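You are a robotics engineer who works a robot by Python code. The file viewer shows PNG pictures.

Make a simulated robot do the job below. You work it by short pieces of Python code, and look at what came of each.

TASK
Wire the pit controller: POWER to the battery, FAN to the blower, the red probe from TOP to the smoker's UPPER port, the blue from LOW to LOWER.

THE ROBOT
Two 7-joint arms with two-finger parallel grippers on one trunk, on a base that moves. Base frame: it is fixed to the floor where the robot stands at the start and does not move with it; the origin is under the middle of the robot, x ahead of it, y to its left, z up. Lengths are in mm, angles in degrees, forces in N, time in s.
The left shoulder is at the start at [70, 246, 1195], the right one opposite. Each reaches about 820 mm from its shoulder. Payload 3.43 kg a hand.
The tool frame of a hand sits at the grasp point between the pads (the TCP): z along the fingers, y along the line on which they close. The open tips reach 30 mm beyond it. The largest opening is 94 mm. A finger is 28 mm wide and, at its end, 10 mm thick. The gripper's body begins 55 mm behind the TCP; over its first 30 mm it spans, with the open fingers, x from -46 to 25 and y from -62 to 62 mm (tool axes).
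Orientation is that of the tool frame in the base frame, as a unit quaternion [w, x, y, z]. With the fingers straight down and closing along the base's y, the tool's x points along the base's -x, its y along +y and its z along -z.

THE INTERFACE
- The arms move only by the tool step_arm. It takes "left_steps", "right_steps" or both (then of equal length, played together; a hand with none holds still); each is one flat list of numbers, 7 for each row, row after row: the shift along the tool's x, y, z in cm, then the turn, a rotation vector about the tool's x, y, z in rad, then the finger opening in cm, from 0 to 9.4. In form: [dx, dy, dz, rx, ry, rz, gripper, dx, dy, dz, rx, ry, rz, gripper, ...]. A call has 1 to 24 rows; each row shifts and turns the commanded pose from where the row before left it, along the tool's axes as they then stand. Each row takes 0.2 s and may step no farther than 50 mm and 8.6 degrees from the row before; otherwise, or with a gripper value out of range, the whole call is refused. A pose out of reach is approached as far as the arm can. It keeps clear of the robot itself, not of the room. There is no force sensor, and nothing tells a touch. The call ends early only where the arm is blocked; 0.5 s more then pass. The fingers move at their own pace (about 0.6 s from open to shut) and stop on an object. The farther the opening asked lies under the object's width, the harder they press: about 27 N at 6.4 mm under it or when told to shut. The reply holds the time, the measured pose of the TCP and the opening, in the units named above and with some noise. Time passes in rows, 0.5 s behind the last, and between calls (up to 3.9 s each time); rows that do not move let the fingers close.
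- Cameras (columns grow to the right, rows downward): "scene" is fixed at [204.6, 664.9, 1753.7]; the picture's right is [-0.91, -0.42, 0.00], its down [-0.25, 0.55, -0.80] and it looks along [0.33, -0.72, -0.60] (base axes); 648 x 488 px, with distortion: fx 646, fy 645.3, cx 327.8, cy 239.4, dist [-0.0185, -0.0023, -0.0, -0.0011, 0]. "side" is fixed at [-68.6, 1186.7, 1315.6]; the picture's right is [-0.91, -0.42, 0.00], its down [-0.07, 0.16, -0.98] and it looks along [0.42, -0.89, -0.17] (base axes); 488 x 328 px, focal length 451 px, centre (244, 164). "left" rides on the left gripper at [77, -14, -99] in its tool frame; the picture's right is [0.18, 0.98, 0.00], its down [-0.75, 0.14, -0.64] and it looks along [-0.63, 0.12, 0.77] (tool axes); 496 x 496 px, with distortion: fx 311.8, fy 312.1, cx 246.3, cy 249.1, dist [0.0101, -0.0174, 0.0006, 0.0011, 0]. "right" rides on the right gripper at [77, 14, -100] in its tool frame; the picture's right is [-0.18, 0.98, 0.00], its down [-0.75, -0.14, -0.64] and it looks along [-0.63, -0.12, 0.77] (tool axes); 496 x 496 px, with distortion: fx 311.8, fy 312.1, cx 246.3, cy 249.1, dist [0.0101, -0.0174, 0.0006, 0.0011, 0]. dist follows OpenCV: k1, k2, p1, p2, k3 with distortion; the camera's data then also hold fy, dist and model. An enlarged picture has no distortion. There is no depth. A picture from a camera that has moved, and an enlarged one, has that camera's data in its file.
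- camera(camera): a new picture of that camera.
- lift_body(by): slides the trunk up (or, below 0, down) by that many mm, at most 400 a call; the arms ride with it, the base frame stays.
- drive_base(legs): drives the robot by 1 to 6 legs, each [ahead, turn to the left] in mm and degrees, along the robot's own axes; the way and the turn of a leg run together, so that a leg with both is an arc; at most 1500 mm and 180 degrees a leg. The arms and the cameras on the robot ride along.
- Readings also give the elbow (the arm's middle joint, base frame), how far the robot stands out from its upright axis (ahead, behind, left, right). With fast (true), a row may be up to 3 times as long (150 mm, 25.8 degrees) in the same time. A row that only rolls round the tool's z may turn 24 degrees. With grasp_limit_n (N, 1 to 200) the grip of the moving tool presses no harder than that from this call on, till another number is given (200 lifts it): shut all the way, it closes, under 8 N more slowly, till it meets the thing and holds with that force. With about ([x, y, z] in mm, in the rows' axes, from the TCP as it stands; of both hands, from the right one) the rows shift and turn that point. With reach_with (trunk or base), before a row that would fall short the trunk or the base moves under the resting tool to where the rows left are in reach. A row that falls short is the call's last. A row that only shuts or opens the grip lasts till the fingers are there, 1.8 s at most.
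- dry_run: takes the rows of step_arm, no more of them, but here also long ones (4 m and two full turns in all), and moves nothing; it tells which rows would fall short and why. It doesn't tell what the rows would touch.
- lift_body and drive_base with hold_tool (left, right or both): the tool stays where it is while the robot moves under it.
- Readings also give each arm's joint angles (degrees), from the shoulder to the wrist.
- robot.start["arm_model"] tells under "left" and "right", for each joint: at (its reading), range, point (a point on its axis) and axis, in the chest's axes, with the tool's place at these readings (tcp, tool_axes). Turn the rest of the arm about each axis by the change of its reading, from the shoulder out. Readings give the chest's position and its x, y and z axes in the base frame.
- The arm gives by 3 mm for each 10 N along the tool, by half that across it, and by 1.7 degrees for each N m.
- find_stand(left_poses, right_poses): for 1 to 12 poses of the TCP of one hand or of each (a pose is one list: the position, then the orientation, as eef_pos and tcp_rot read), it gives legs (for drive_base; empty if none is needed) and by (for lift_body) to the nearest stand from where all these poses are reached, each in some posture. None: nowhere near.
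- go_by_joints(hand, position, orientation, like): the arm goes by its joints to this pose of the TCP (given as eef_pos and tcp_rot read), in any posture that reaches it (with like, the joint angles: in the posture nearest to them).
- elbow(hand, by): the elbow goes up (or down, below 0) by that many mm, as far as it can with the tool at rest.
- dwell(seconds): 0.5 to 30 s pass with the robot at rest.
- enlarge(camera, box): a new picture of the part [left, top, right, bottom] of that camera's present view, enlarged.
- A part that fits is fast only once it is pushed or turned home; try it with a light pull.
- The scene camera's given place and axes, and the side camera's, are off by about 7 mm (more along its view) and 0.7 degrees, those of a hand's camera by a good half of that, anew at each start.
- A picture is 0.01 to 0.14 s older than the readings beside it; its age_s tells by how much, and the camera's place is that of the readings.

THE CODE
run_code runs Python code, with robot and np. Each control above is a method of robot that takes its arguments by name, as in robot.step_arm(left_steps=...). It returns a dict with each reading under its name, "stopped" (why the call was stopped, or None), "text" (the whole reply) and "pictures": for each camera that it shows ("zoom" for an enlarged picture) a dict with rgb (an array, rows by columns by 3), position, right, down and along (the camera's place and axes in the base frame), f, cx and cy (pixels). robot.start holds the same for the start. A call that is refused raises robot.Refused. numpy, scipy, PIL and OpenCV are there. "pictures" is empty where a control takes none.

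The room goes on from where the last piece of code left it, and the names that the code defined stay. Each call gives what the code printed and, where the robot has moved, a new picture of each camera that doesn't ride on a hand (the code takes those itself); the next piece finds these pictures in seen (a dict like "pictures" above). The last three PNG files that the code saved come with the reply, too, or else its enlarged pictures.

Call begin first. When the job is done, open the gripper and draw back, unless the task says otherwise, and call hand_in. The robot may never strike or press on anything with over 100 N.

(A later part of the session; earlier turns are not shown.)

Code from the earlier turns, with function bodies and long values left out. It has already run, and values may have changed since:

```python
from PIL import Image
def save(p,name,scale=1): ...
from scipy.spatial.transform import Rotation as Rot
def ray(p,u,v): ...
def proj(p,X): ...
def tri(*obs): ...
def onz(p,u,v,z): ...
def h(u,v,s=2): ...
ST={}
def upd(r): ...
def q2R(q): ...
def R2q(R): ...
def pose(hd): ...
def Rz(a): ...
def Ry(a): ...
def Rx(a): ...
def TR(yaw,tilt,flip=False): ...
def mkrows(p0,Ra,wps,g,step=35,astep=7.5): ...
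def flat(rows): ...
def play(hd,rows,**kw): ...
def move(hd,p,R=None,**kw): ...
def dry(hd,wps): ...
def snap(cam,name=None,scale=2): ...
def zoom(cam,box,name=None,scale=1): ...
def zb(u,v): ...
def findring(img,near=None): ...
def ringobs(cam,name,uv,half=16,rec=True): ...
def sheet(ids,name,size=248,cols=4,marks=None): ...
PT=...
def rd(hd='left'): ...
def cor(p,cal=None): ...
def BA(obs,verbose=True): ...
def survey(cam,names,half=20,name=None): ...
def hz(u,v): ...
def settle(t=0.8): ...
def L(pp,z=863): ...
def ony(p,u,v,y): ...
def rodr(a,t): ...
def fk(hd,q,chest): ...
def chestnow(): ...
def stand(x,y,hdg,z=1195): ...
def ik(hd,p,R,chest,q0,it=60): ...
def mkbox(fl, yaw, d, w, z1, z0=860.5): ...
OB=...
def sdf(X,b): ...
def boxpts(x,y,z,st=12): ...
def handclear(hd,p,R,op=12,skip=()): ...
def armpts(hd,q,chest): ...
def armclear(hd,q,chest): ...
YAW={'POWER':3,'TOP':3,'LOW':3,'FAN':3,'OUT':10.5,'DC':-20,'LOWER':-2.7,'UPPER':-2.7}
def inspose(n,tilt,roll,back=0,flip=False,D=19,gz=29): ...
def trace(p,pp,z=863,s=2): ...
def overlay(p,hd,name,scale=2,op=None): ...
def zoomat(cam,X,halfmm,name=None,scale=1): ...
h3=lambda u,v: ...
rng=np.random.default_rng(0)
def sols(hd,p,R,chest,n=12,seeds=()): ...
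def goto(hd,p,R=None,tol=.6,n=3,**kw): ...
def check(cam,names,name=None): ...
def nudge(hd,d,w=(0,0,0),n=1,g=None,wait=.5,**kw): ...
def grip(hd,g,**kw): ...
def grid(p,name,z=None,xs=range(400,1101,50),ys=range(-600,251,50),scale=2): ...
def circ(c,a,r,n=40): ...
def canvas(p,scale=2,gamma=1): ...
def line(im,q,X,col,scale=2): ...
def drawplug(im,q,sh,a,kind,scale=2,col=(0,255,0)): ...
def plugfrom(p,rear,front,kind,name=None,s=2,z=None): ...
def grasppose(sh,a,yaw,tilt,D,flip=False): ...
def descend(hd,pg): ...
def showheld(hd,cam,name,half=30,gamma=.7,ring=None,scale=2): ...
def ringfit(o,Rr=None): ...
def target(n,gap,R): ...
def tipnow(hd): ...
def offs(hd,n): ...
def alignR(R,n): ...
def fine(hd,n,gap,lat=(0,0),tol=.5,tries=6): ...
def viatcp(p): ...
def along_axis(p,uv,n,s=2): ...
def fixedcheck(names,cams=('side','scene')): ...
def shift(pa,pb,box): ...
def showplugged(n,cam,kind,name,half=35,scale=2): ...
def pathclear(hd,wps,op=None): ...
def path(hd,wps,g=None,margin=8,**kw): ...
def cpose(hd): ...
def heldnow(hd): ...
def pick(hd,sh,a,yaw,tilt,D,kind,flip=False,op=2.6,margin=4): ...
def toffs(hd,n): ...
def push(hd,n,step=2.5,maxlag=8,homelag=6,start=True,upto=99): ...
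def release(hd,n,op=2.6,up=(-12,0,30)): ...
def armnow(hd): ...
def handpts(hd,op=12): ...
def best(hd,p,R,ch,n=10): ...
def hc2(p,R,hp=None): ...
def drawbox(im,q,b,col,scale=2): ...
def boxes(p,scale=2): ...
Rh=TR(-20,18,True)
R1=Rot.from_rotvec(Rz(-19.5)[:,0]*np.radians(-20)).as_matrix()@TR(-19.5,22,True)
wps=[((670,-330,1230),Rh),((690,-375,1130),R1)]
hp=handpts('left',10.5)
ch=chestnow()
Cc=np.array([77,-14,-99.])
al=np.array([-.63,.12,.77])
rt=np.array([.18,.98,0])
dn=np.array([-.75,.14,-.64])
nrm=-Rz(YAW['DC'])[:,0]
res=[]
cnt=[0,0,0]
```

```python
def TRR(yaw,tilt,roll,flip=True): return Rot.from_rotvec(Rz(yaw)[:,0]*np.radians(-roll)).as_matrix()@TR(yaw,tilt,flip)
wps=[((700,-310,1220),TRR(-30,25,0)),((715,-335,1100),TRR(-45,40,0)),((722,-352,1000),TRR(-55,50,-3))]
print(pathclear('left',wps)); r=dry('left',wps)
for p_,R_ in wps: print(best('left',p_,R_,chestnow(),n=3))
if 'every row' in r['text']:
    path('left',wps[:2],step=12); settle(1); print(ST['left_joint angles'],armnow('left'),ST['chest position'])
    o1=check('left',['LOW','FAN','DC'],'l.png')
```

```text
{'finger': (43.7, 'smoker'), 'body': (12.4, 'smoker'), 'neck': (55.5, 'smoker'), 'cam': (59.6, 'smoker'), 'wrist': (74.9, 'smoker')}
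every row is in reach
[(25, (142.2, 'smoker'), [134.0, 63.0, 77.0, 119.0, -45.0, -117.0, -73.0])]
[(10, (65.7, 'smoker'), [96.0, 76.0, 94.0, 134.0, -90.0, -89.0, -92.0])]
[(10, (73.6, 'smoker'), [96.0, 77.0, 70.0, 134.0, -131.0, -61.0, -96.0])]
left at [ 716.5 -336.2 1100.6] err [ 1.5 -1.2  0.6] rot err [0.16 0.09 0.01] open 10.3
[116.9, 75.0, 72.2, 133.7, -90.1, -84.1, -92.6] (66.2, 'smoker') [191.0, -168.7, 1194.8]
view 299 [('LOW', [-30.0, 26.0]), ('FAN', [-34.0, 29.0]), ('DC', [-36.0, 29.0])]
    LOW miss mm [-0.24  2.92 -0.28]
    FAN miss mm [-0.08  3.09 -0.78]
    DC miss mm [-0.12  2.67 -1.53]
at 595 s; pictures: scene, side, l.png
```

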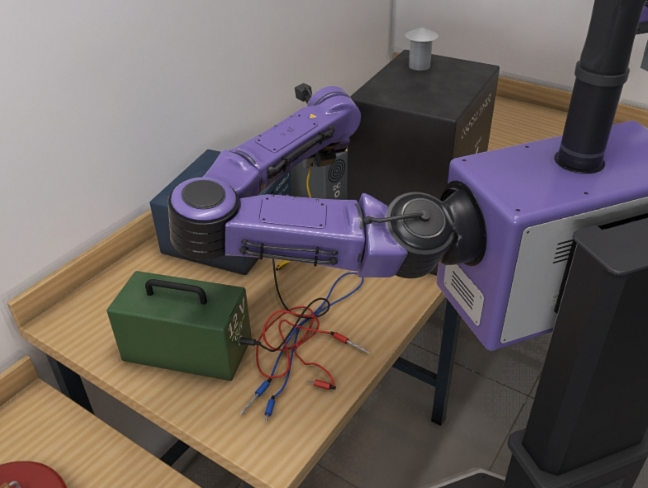

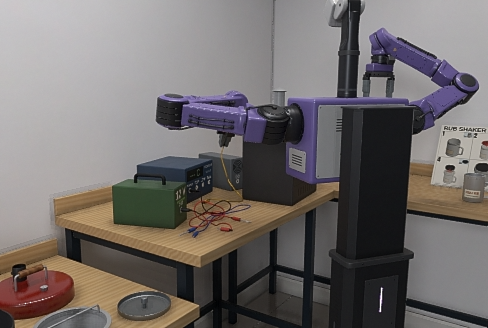

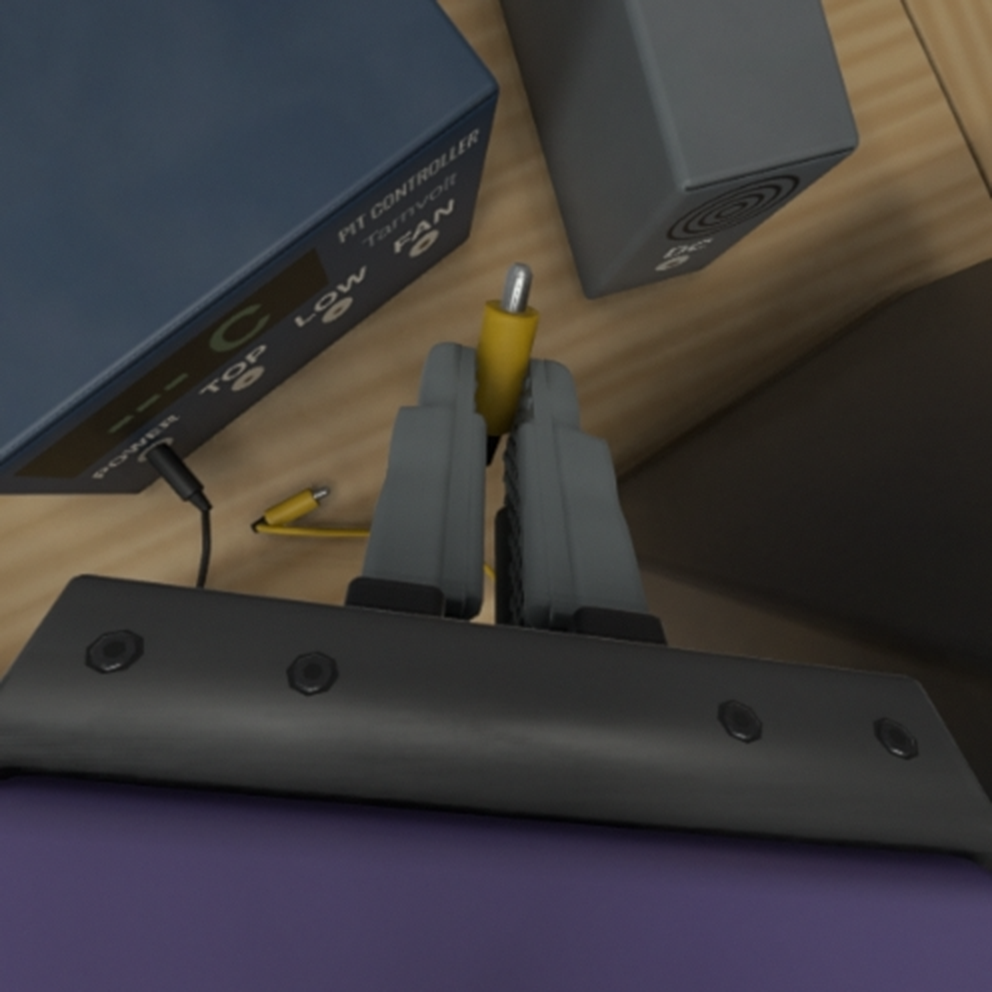

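```python
wps=[((726,-360,1000),TRR(-55,45,-3))]
print(pathclear('left',wps)); path('left',wps,step=10); settle(1); print(ST['left_joint angles'],armnow('left'),ST['left_elbow'])
o2=check('left',['LOW','FAN','DC'],'l.png')
o2+=check('left',['FAN','DC'])
wps=[((738,-385,955),TRR(-60,42,-8))]
print(pathclear('left',wps), best('left',*wps[0],chestnow(),n=3))
```

```text
{'finger': (41.7, 'smoker'), 'body': (9.1, 'smoker'), 'neck': (45.8, 'smoker'), 'cam': (56.1, 'smoker'), 'wrist': (68.4, 'smoker')}
left at [ 725.5 -359.   998.2] err [-0.5  1.  -1.8] rot err [-0.08 -0.17  0.04] open 10.3
[100.5, 73.8, 66.9, 130.6, -121.6, -62.8, -99.3] (58.8, 'smoker') [677.7, 75.1, 1204.1]
view 303 [('LOW', [-8.0, 43.0]), ('FAN', [-12.0, 45.0]), ('DC', [-12.0, 44.0])]
    LOW miss mm [-1.56  2.64 -0.73]
    FAN miss mm [-1.23  2.7  -1.3 ]
    DC miss mm [-1.44  1.98 -1.59]
view 307 [('FAN', [-12.0, 45.0]), ('DC', [-12.0, 43.0])]
    FAN miss mm [-1.23  2.7  -1.3 ]
    DC miss mm [-1.44  1.98 -1.59]
{'finger': (40.0, 'smoker'), 'body': (0.1, 'smoker'), 'neck': (22.8, 'smoker'), 'cam': (49.5, 'smoker'), 'wrist': (38.4, 'smoker')} [(23, (26.3, 'smoker'), [105.0, 63.0, 56.0, 121.0, -125.0, -56.0, -101.0])]
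at 600 s; pictures: scene, side, l.png
```

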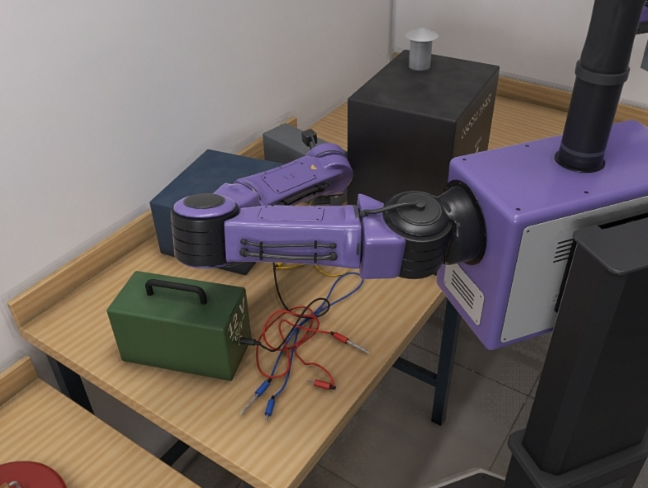

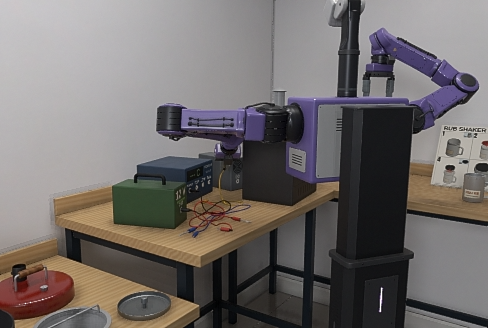

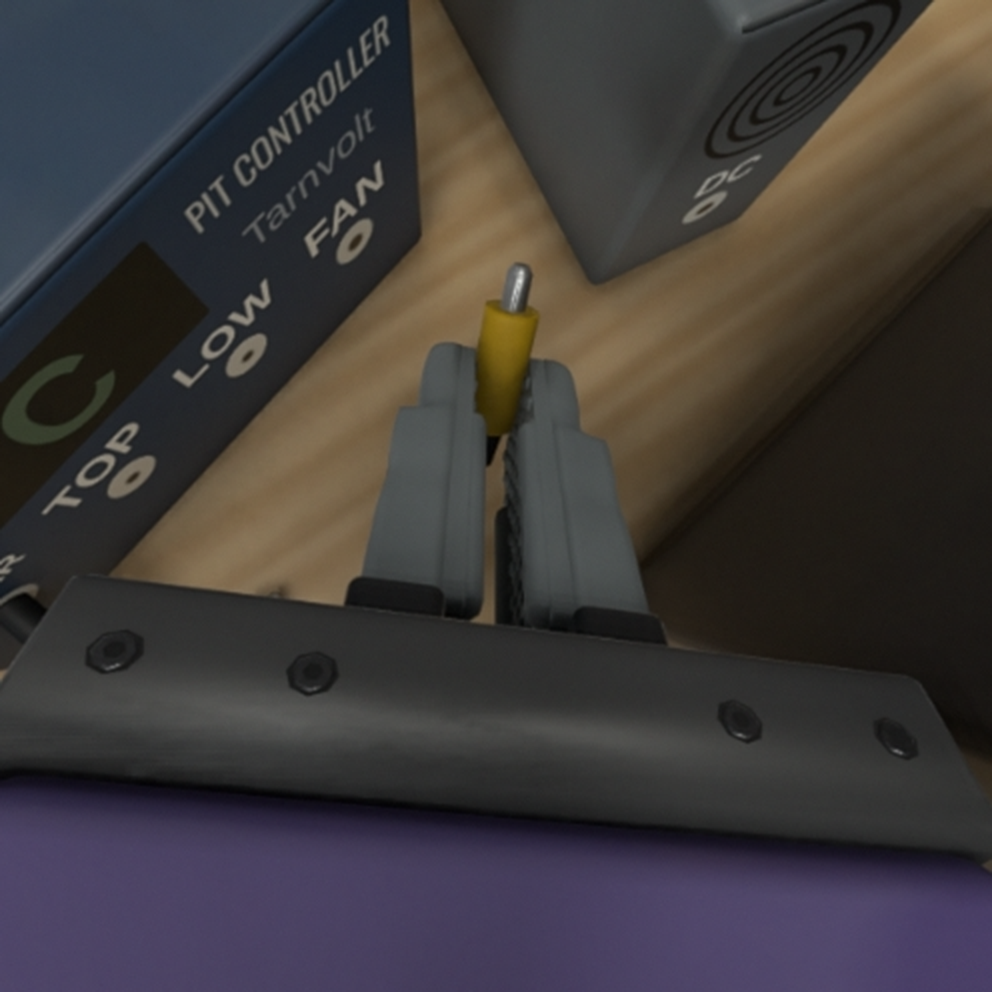

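```python
import io,contextlib
def quiet(f,*a,**k):
    with contextlib.redirect_stdout(io.StringIO()): return f(*a,**k)
def fitoff(obs):
    A=np.zeros((3,3));b=np.zeros(3)
    for o in obs:
        o0,d=ray(cor(o['p']),*o['uv']); M=np.eye(3)-np.outer(d,d); w=1/(1+(np.linalg.norm(PT[o['name']]-o0)/250)**2)
        A+=w*M; b+=w*M@(o0-PT[o['name']])
    return np.linalg.solve(A+1e-3*np.eye(3),b)
OBS2=o1+o2[:3]
for i in range(4):
    settle(.5); o=quiet(survey,'left',['TOP','LOW','FAN','DC']); OBS2+=o; print(fitoff(o),pose('left')[0],cpose('left')[0] if False else '')
print(fitoff(OBS2))
for n in ['TOP','LOW','FAN','DC']:
    ms=[]
    for o in OBS2:
        if o['name']==n:
            o0,d=ray(cor(o['p']),*o['uv']); ms.append(o0+d*((PT[n]-o0)@d)-PT[n])
    print(n,np.mean(ms,0),np.std(ms,0))
```

```text
[-1.1   2.31 -1.53] [ 725.8 -359.1  998.1] 
[-1.12  2.31 -1.55] [ 725.8 -359.1  998.2] 
[-1.13  2.29 -1.55] [ 725.9 -359.1  998.2] 
[-1.14  2.29 -1.55] [ 725.9 -359.1  998.2] 
[-1.01  2.37 -1.58]
TOP [-1.5   1.5  -0.28] [0.01 0.01 0.01]
LOW [-1.32  2.69 -0.65] [0.48 0.1  0.16]
FAN [-1.    2.77 -1.2 ] [0.41 0.14 0.18]
DC [-1.2   2.1  -1.58] [0.48 0.26 0.02]
at 602 s; pictures: scene, side, 1110_zoom.png, 1111_zoom.png, 1112_zoom.png
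```

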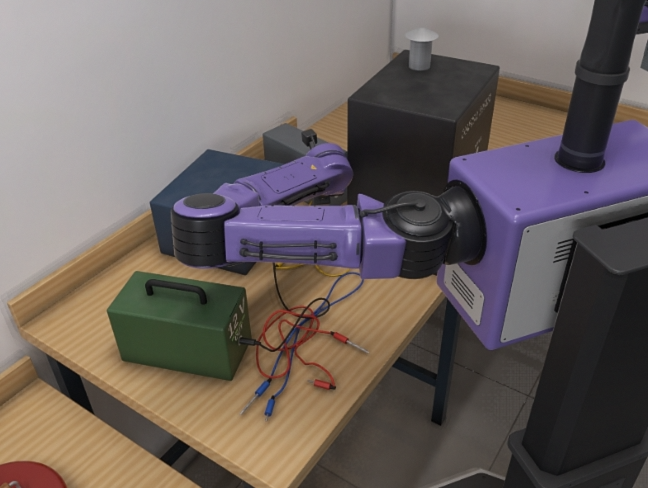

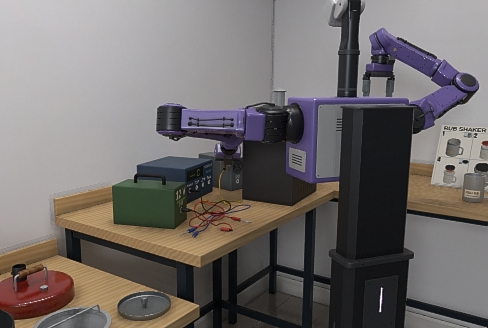

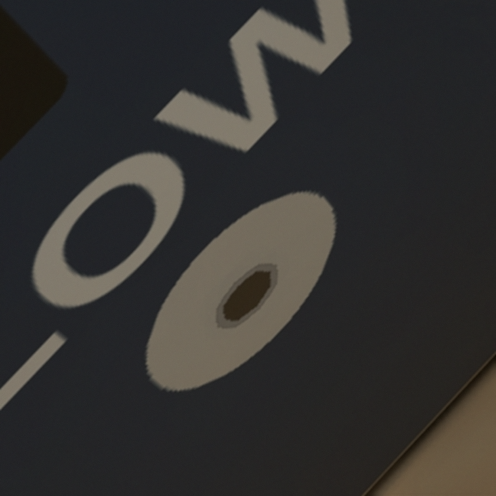

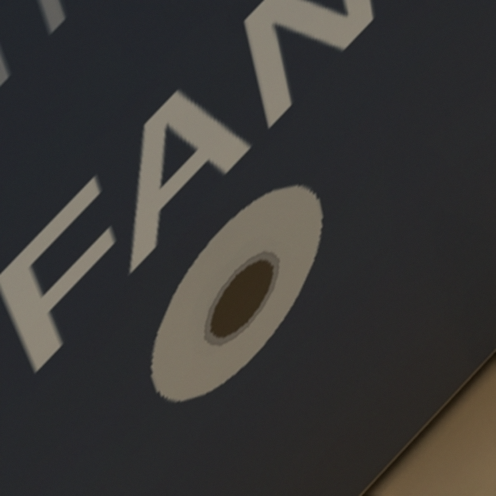

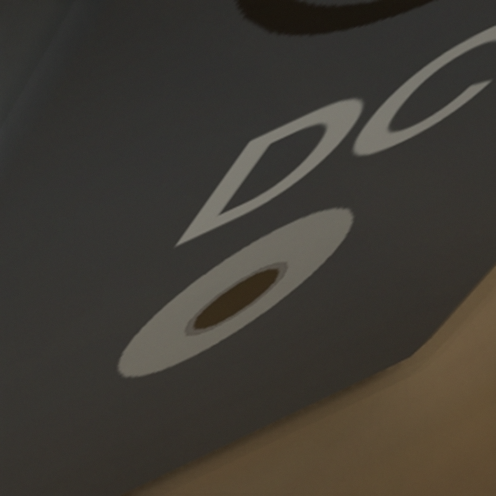

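```python
OBS3=o1+o2[:3]
for p_,R_ in [((738,-365,985),TRR(-55,48,-3)),((735,-372,965),TRR(-45,48,5)),((738,-380,965),TRR(-35,42,12)),((745,-385,1000),TRR(-35,34,12))]:
    c=pathclear('left',[(p_,R_)]); b=best('left',p_,R_,chestnow(),n=2); print(min(c.values()),b)
    if min(c.values())[0]<10 or not b or b[0][1][0]<15: continue
    move('left',p_,R_,step=8,astep=4,quiet=True); settle(1)
    pv=snap('left'); names=[n for n in ['LOW','FAN','DC'] if all(25<x<470 for x in proj(cor(pv),PT[n]))]
    o=check('left',names); OBS3+=o; print('  off',fitoff(o),armnow('left'),pose('left')[0]-cpose('left')[0])
print(fitoff(OBS3)); snap('left','l.png');
```

```text
(15.9, 'smoker') [(16, (56.0, 'smoker'), [124.0, 65.0, 37.0, 128.0, -133.0, -51.0, -87.0])]
view 331 [('LOW', [-28.0, 22.0]), ('FAN', [-31.0, 24.0]), ('DC', [-31.0, 26.0])]
    LOW miss mm [0.21 2.55 0.06]
    FAN miss mm [ 0.51  2.73 -0.55]
    DC miss mm [ 0.4   2.   -1.55]
  off [ 0.49  2.63 -0.67] (57.4, 'smoker') [-0.61  0.91  0.08]
(6.8, 'smoker') [(18, (44.3, 'smoker'), [109.0, 66.0, 50.0, 126.0, -136.0, -57.0, -73.0])]
(0.8, 'smoker') [(21, (23.8, 'smoker'), [133.0, 44.0, 24.0, 123.0, -132.0, -44.0, -48.0])]
(5.2, 'smoker') [(25, (24.7, 'smoker'), [99.0, 65.0, 72.0, 119.0, -102.0, -67.0, -84.0])]
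[-0.35  2.73 -0.83]
at 604 s; pictures: scene, side, l.png
```

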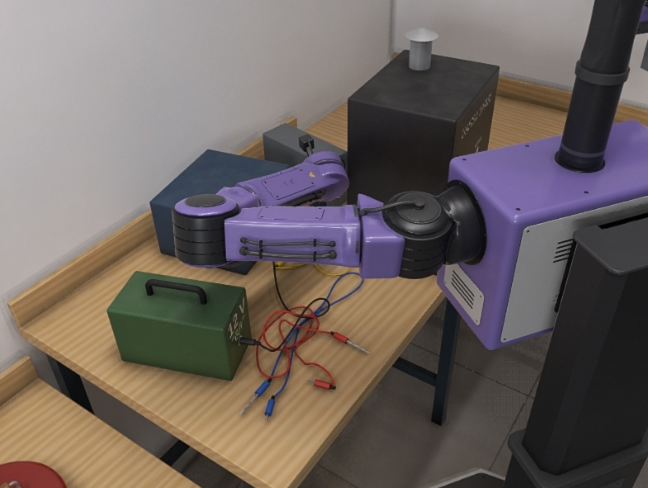

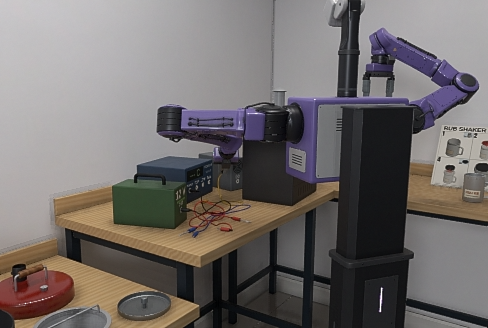

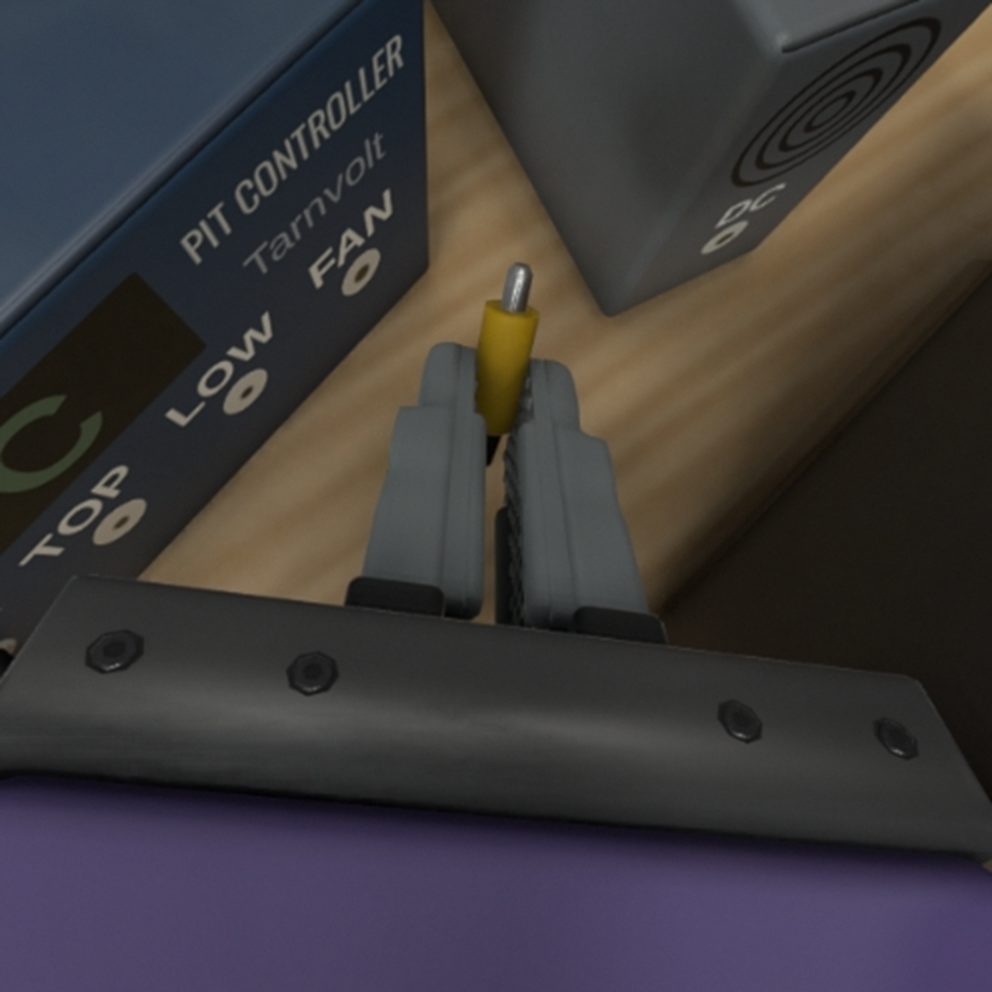

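```python
PT['DC']=np.array([741.1,-508.1,901.4]); PT['FAN']=np.array([820.7,-399.2,911.3]); PT['LOW']=np.array([818.0,-343.9,911.5]); PT['TOP']=np.array([814.7,-288.5,911.8])
for n in ('blower','ctl','smoker'):
    OB[n]=(OB[n][0]+[-.3,2.3,0],OB[n][1],OB[n][2])
showheld('left','left','l.png',half=25)
def dcpose(gap,tilt,roll=27,out=0):
    R_=inspose('DC',tilt,roll,0,True)[1]; return target('DC',gap,R_)-R_[:,2]*out,R_
wps=[((750,-375,1040),TRR(-35,30,10)),((745,-400,1060),TRR(-22,12,22)),dcpose(7,2,27,140),dcpose(7,2,27,60),dcpose(7,2,27,0),dcpose(2,3,27),dcpose(-9.5,6,26)]
for i in range(len(wps)):
    print(np.round(wps[i][0]),hc2(*wps[i],handpts('left',10.5)),best('left',*wps[i],chestnow(),n=3))
print(pathclear('left',wps[:5])); dry('left',wps)
```

```text
[ 750 -375 1040] {'finger': (44.8, 'ctl'), 'body': (13.7, 'smoker'), 'neck': (35.1, 'smoker'), 'cam': (84.4, 'smoker'), 'wrist': (30.5, 'smoker')} [(26, (31.0, 'smoker'), [99.0, 66.0, 81.0, 118.0, -89.0, -77.0, -89.0])]
[ 745 -400 1060] {'finger': (56.4, 'blower'), 'body': (33.0, 'smoker'), 'neck': (49.3, 'smoker'), 'cam': (115.2, 'smoker'), 'wrist': (43.4, 'smoker')} [(39, (39.8, 'smoker'), [93.0, 61.0, 92.0, 105.0, -67.0, -82.0, -87.0])]
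[ 723. -422. 1051.] {'finger': (43.3, 'blower'), 'body': (25.1, 'smoker'), 'neck': (44.1, 'smoker'), 'cam': (116.3, 'smoker'), 'wrist': (45.0, 'smoker')} [(43, (35.2, 'smoker'), [127.0, 50.0, 47.0, 100.0, -41.0, -57.0, -106.0])]
[ 714. -457.  980.] {'finger': (27.6, 'blower'), 'body': (17.5, 'smoker'), 'neck': (36.5, 'smoker'), 'cam': (48.4, 'ctl'), 'wrist': (29.9, 'smoker')} [(27, (19.7, 'smoker'), [132.0, 21.0, 19.0, 95.0, 1.0, -32.0, -145.0])]
[ 707. -483.  926.] {'finger': (25.5, 'blower'), 'body': (11.8, 'smoker'), 'neck': (30.8, 'smoker'), 'cam': (8.8, 'ctl'), 'wrist': (24.1, 'smoker')} [(55, (10.0, 'smoker'), [95.0, 42.0, 67.0, 89.0, -62.0, -52.0, -101.0])]
[ 711. -485.  926.] {'finger': (20.9, 'blower'), 'body': (13.9, 'blower'), 'neck': (32.3, 'blower'), 'cam': (8.8, 'ctl'), 'wrist': (25.2, 'smoker')} [(55, (10.8, 'smoker'), [103.0, 38.0, 55.0, 89.0, -56.0, -44.0, -105.0])]
[ 720. -490.  924.] {'finger': (9.3, 'blower'), 'body': (6.7, 'blower'), 'neck': (31.1, 'blower'), 'cam': (11.7, 'ctl'), 'wrist': (24.1, 'smoker')} [(56, (9.4, 'smoker'), [88.0, 42.0, 76.0, 88.0, -72.0, -56.0, -95.0])]
{'finger': (25.5, 'blower'), 'body': (11.8, 'smoker'), 'neck': (30.8, 'smoker'), 'cam': (8.8, 'ctl'), 'wrist': (24.1, 'smoker')}
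every row is in reach
at 604 s; pictures: scene, side, l.png
```

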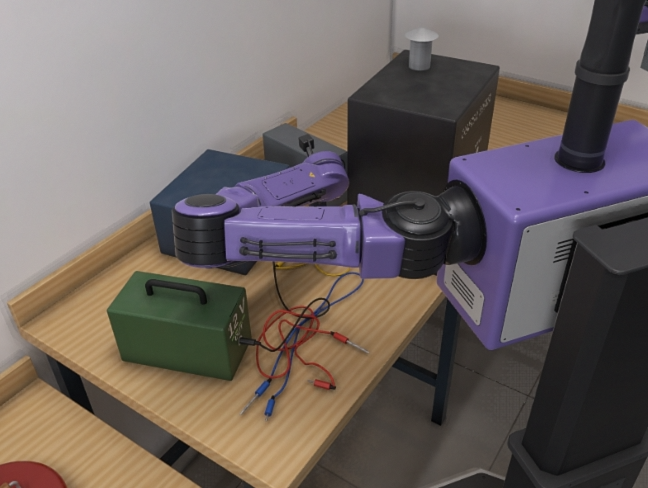

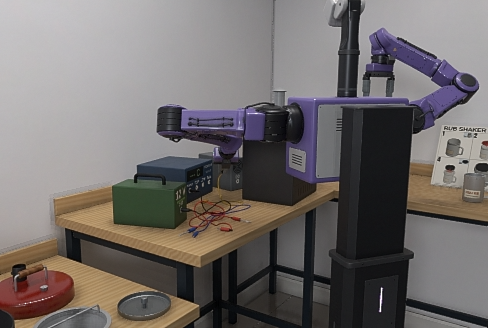

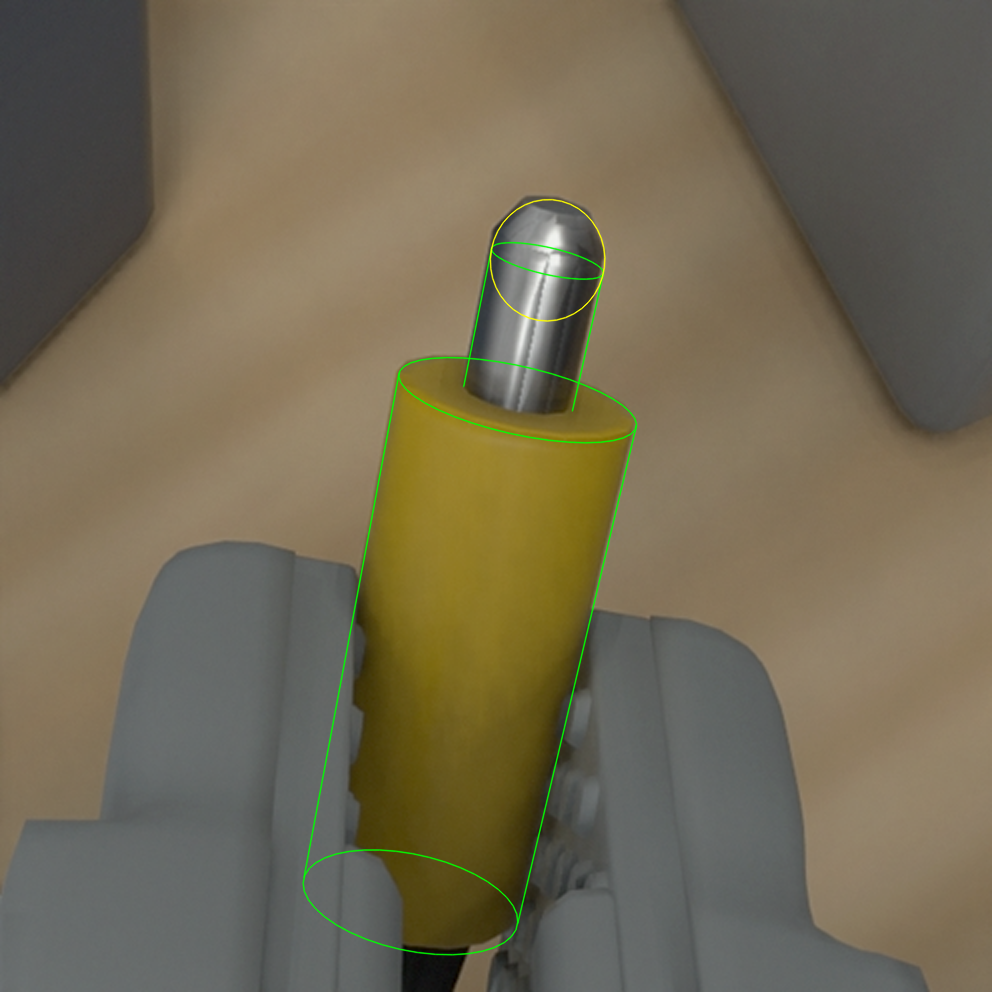

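```python
for w in wps[:3]:
    move('left',*w,step=12,astep=5); print(armnow('left'),ST['left_joint angles'])
settle(.8); pl=snap('left'); Image.fromarray(boxes(pl)).save('l1.png')
move('left',*wps[3],step=10); settle(.8); print(armnow('left'),ST['left_joint angles'],ST['left_elbow'])
pl=snap('left'); Image.fromarray(boxes(pl)).save('l2.png')
z=zoomat('side',(715,-450,1020),200,'d.png',2)
```

```text
left at [ 749.2 -373.8 1039.6] err [-0.8  1.2 -0.4] rot err [-0.06  0.17 -0.2 ] open 10.3
(31.5, 'smoker') [108.6, 65.9, 70.4, 118.2, -87.8, -73.5, -89.7]
left at [ 746.6 -399.9 1061. ] err [1.6 0.1 1. ] rot err [-0.17 -0.18 -0.14] open 10.3
(38.9, 'smoker') [109.0, 60.3, 73.7, 105.3, -63.0, -74.3, -90.3]
left at [ 722.7 -422.6 1050.7] err [-0.48 -0.71 -0.32] rot err [ 0.18 -0.24  0.  ] open 10.3
(34.8, 'smoker') [106.0, 56.7, 74.7, 100.7, -52.9, -71.9, -94.4]
left at [ 712.9 -456.9  980. ] err [-0.8   0.14  0.22] rot err [ 0.01  0.12 -0.07] open 10.3
(16.0, 'smoker') [96.3, 50.0, 74.4, 95.8, -61.3, -62.0, -96.3] [705.0, -45.8, 1211.3]
at 612 s; pictures: scene, side, l1.png, l2.png, d.png
```

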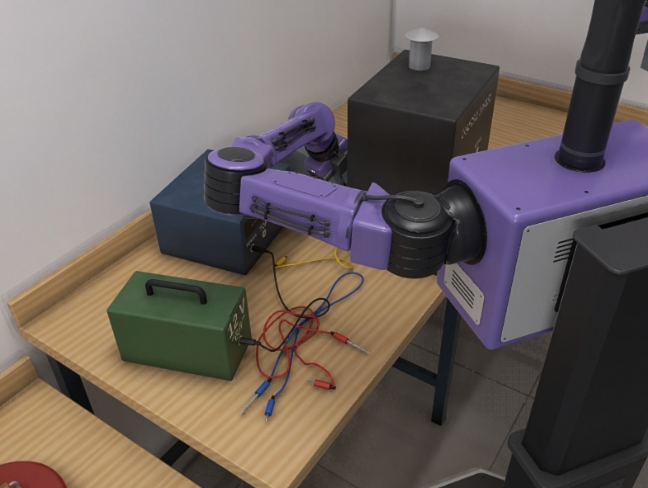

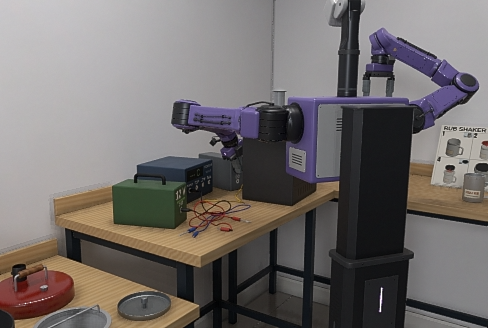

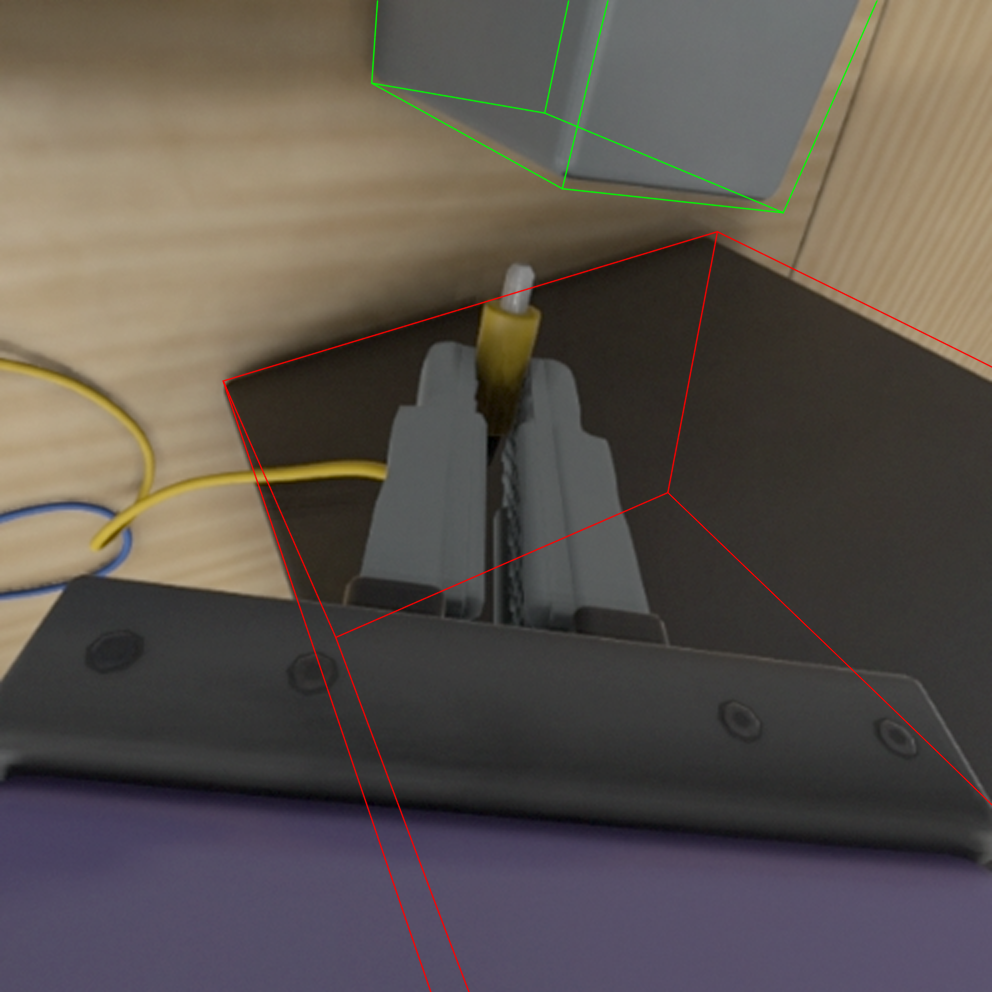

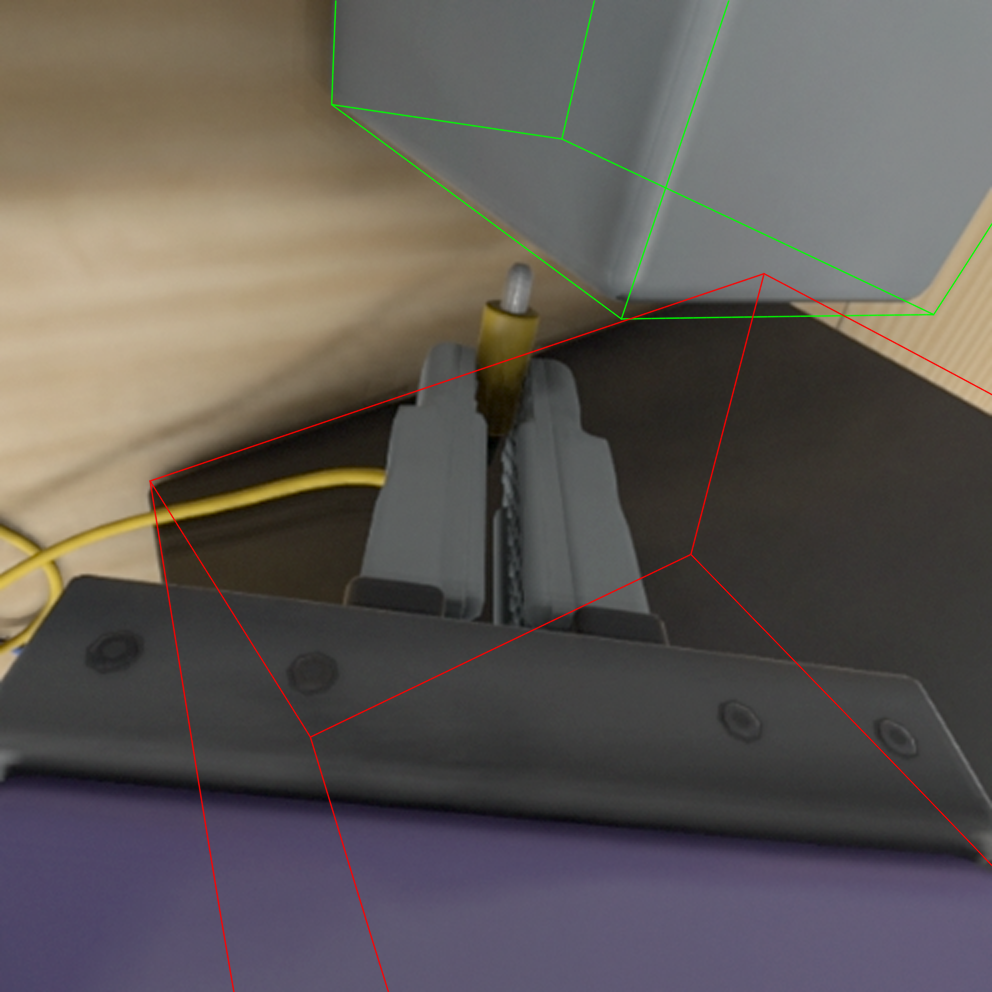

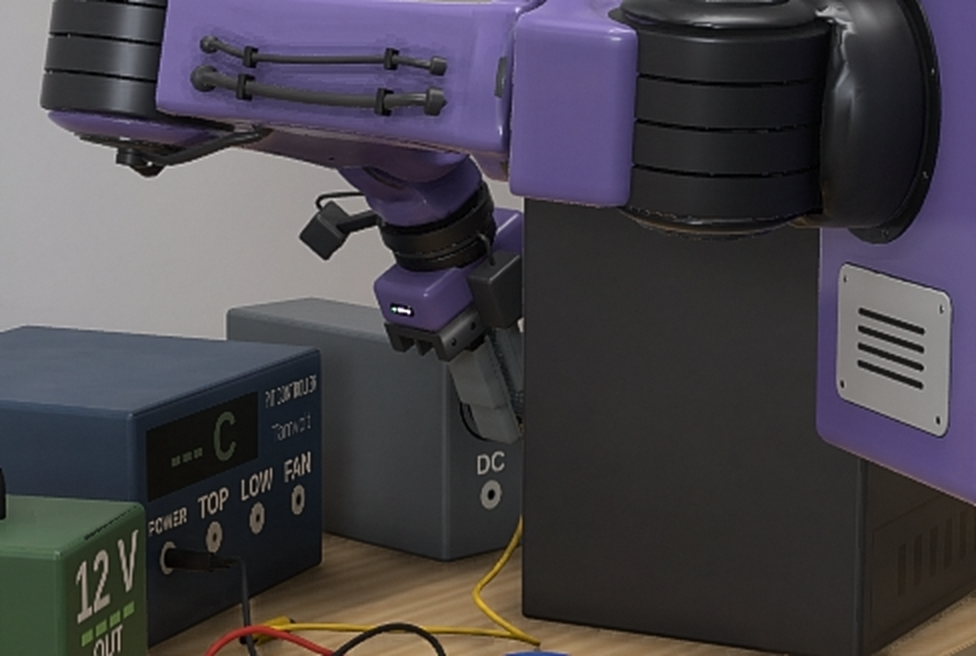

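```python
move('left',*dcpose(6,2,27,25),step=7); settle(.5); print(armnow('left'),hc2(*pose('left'),handpts('left',10.5)))
move('left',*dcpose(5,2.5,27,0),step=5,margin=6); settle(.8); print(armnow('left'),hc2(*pose('left'),handpts('left',10.5)))
print(offs('left','DC'),toffs('left','DC'))
pl=snap('left'); Image.fromarray(boxes(pl)).save('l2.png')
showheld('left','side','d1.png',half=45,ring='DC')
z=zoomat('side',(715,-450,1000),170,'d.png',2)
```

```text
left at [ 711.6 -473.1  948.4] err [ 1.11 -0.35 -0.22] rot err [-0.06  0.39 -0.01] open 10.3
(13.8, 'smoker') {'finger': (24.4, 'blower'), 'body': (16.2, 'smoker'), 'neck': (35.4, 'smoker'), 'cam': (19.8, 'ctl'), 'wrist': (29.0, 'smoker')}
left at [ 707.1 -484.   925.2] err [-1.1   0.12 -0.89] rot err [-0.05  0.04  0.42] open 10.3
(10.0, 'smoker') {'finger': (24.6, 'blower'), 'body': (11.7, 'smoker'), 'neck': (30.1, 'smoker'), 'cam': (8.1, 'ctl'), 'wrist': (22.6, 'smoker')}
[-5.9   0.09 -0.55] [-5.97 -0.13 -1.19]
at 617 s; pictures: scene, side, l2.png, d1.png, d.png
```

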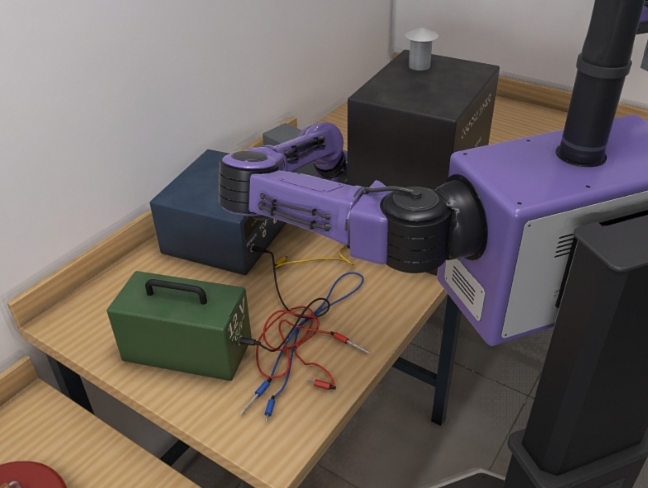

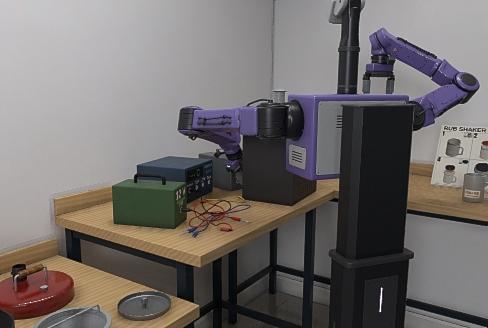

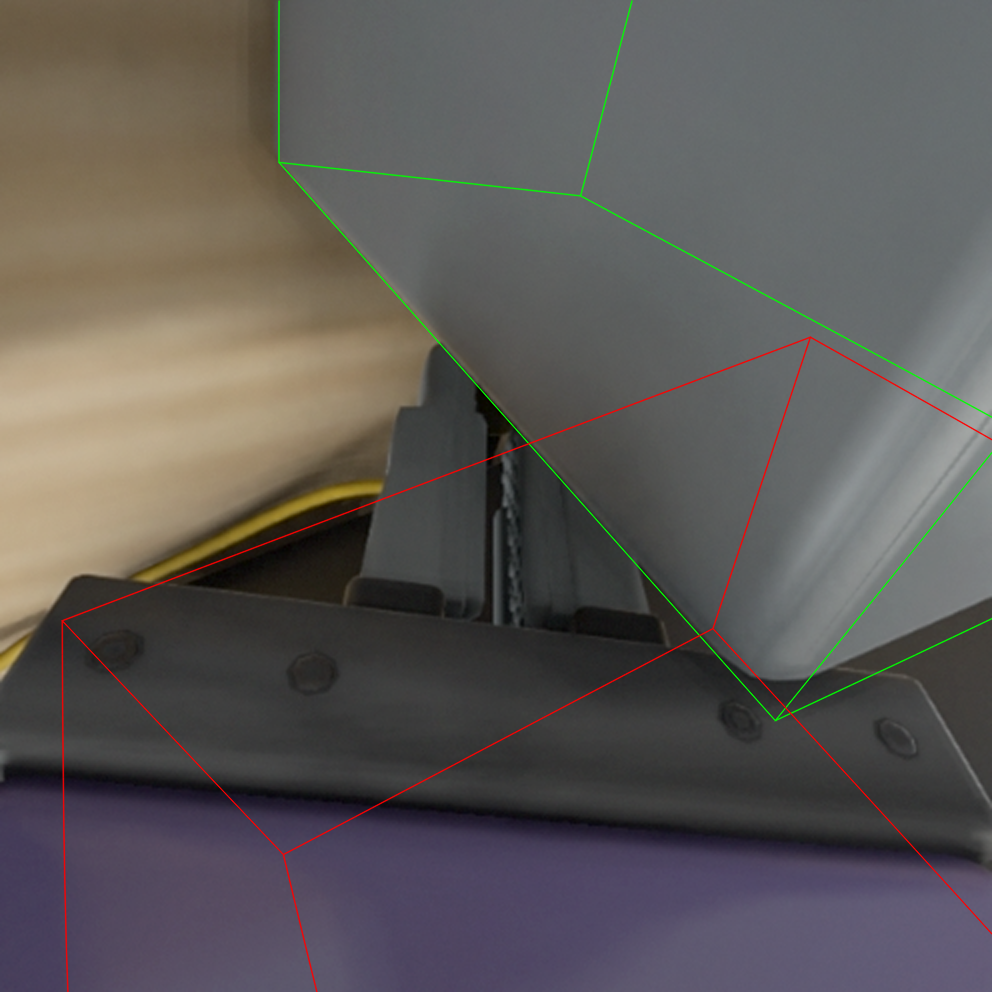

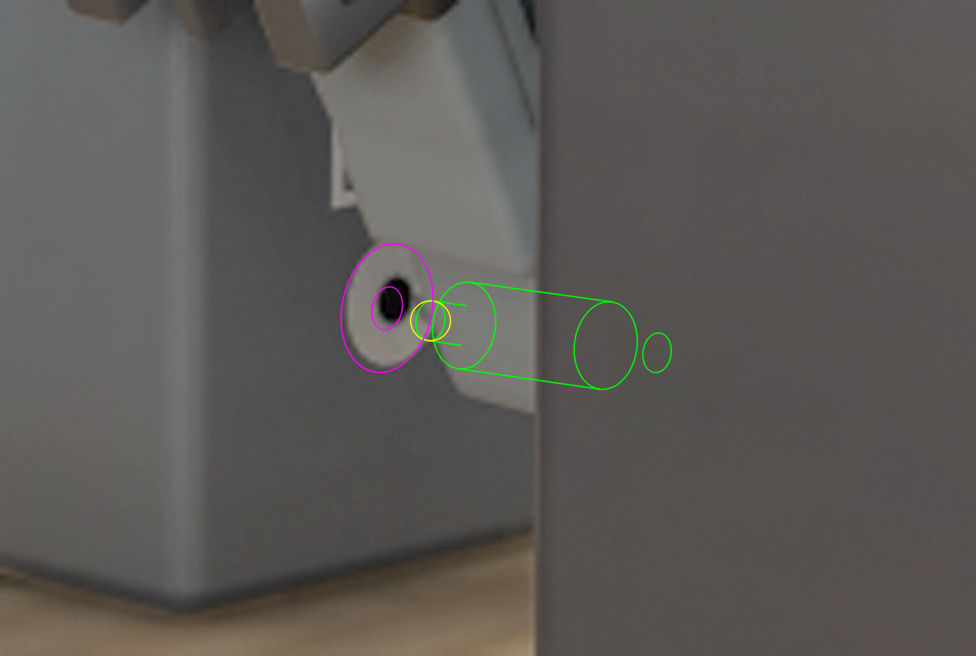

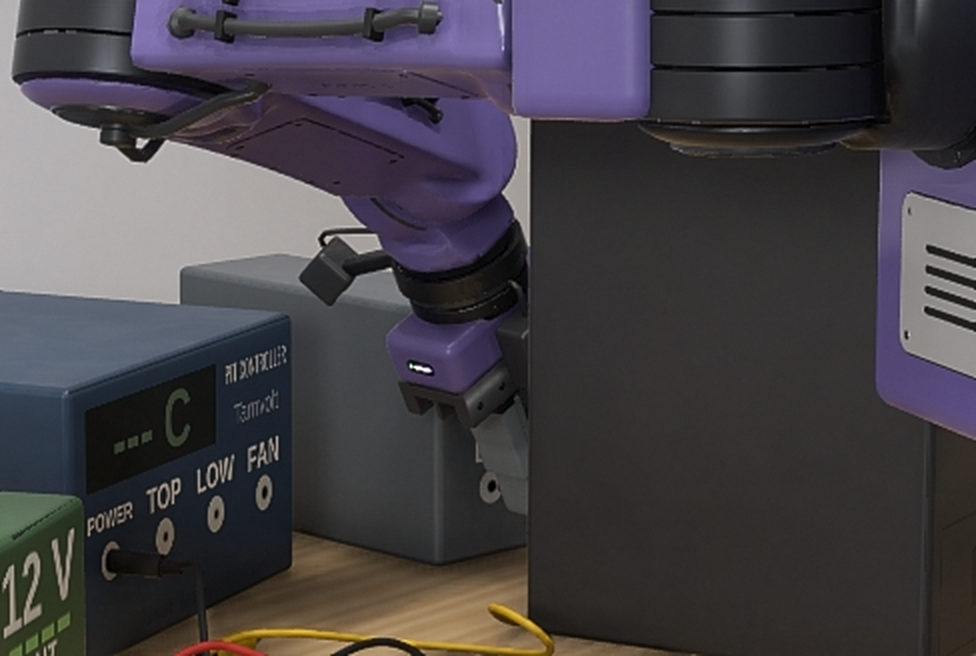

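```python
ar=Rz(YAW['DC'])
nudge('left',ar@[2.5,0,.8],wait=.8)
print(offs('left','DC'),toffs('left','DC'))
z=zoomat('side',PT['DC'],18); Image.fromarray(canvas(z,2,.8)).save('d0.png')
showheld('left','side','d1.png',half=18,ring='DC')
```

```text
[-2.21 -2.94  1.21] [-4.49  0.18  0.71]
at 618 s; pictures: scene, side, d0.png, d1.png
```

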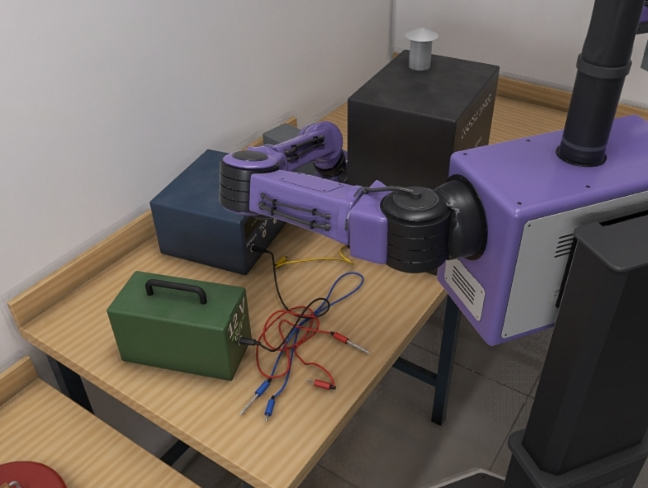

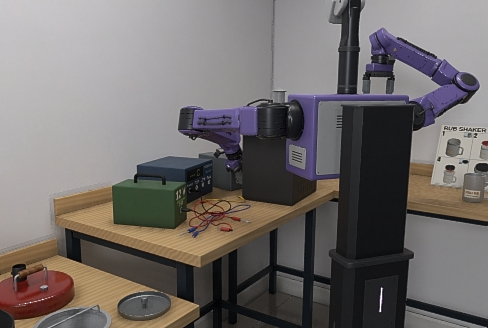

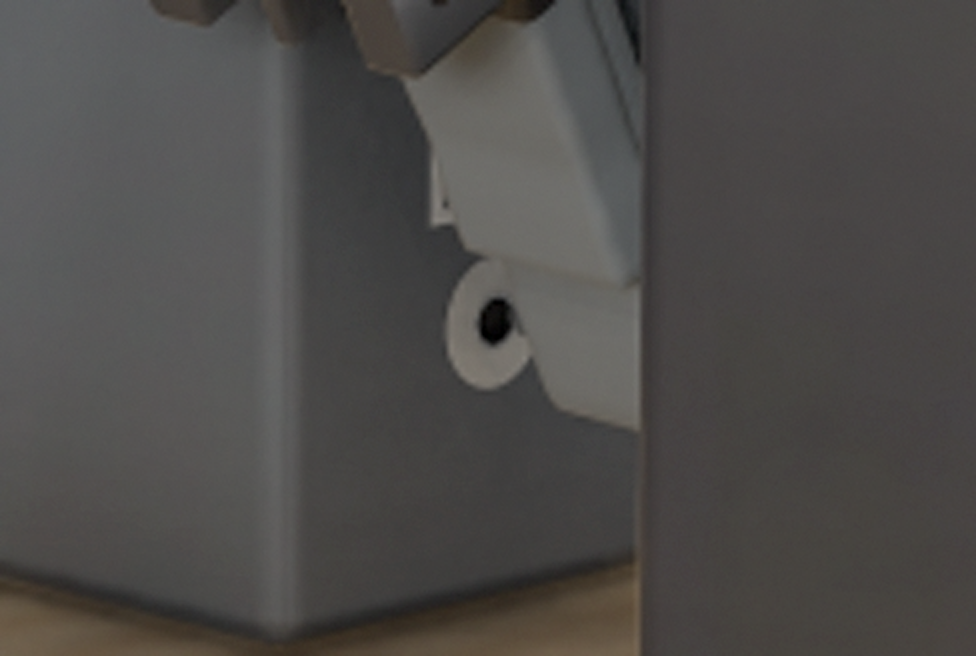

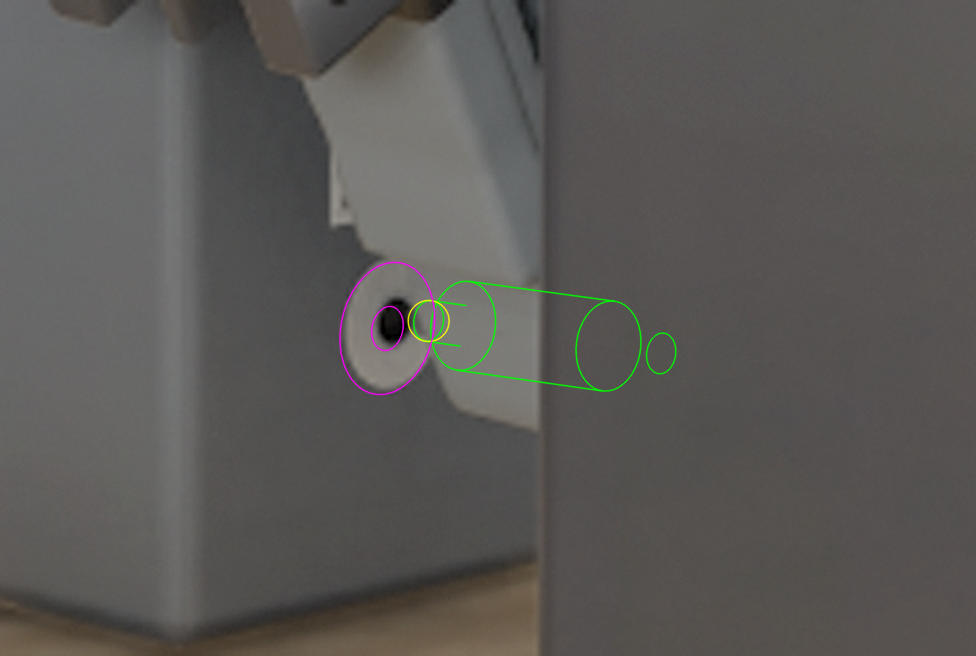

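```python
nudge('left',ar@[0,.5,-.4])
push('left','DC',step=2,maxlag=5,upto=3.5)
z=zoomat('side',PT['DC'],18); Image.fromarray(canvas(z,2,.8)).save('d0.png')
print(armnow('left'),hc2(*pose('left'),handpts('left',10.5)))
```

```text
cmd -1.3 depth -0.8 lag -0.6 [-1.08  0.75 -0.79] [-0.45 -0.41 -0.02] 10.3
cmd 0.7 depth 0.8 lag -0.1 [-0.01  1.22 -0.13] [ 1.56  0.16 -0.89] 10.3
cmd 2.7 depth 2.4 lag 0.3 [ 0.7   0.26 -0.84] [ 4.11  0.24 -1.17] 10.3
cmd 4.7 depth 2.9 lag 1.8 [ 2.88  0.44 -1.68] [ 2.93 -0.62 -0.29] 10.3
cmd 6.7 depth 4.0 lag 2.7 [ 2.9   0.39 -0.42] [ 5.08 -0.83  0.09] 10.3
(18.3, 'smoker') {'finger': (15.5, 'blower'), 'body': (7.4, 'blower'), 'neck': (31.0, 'blower'), 'cam': (10.1, 'ctl'), 'wrist': (33.0, 'smoker')}
at 624 s; pictures: scene, side, d0.png
```

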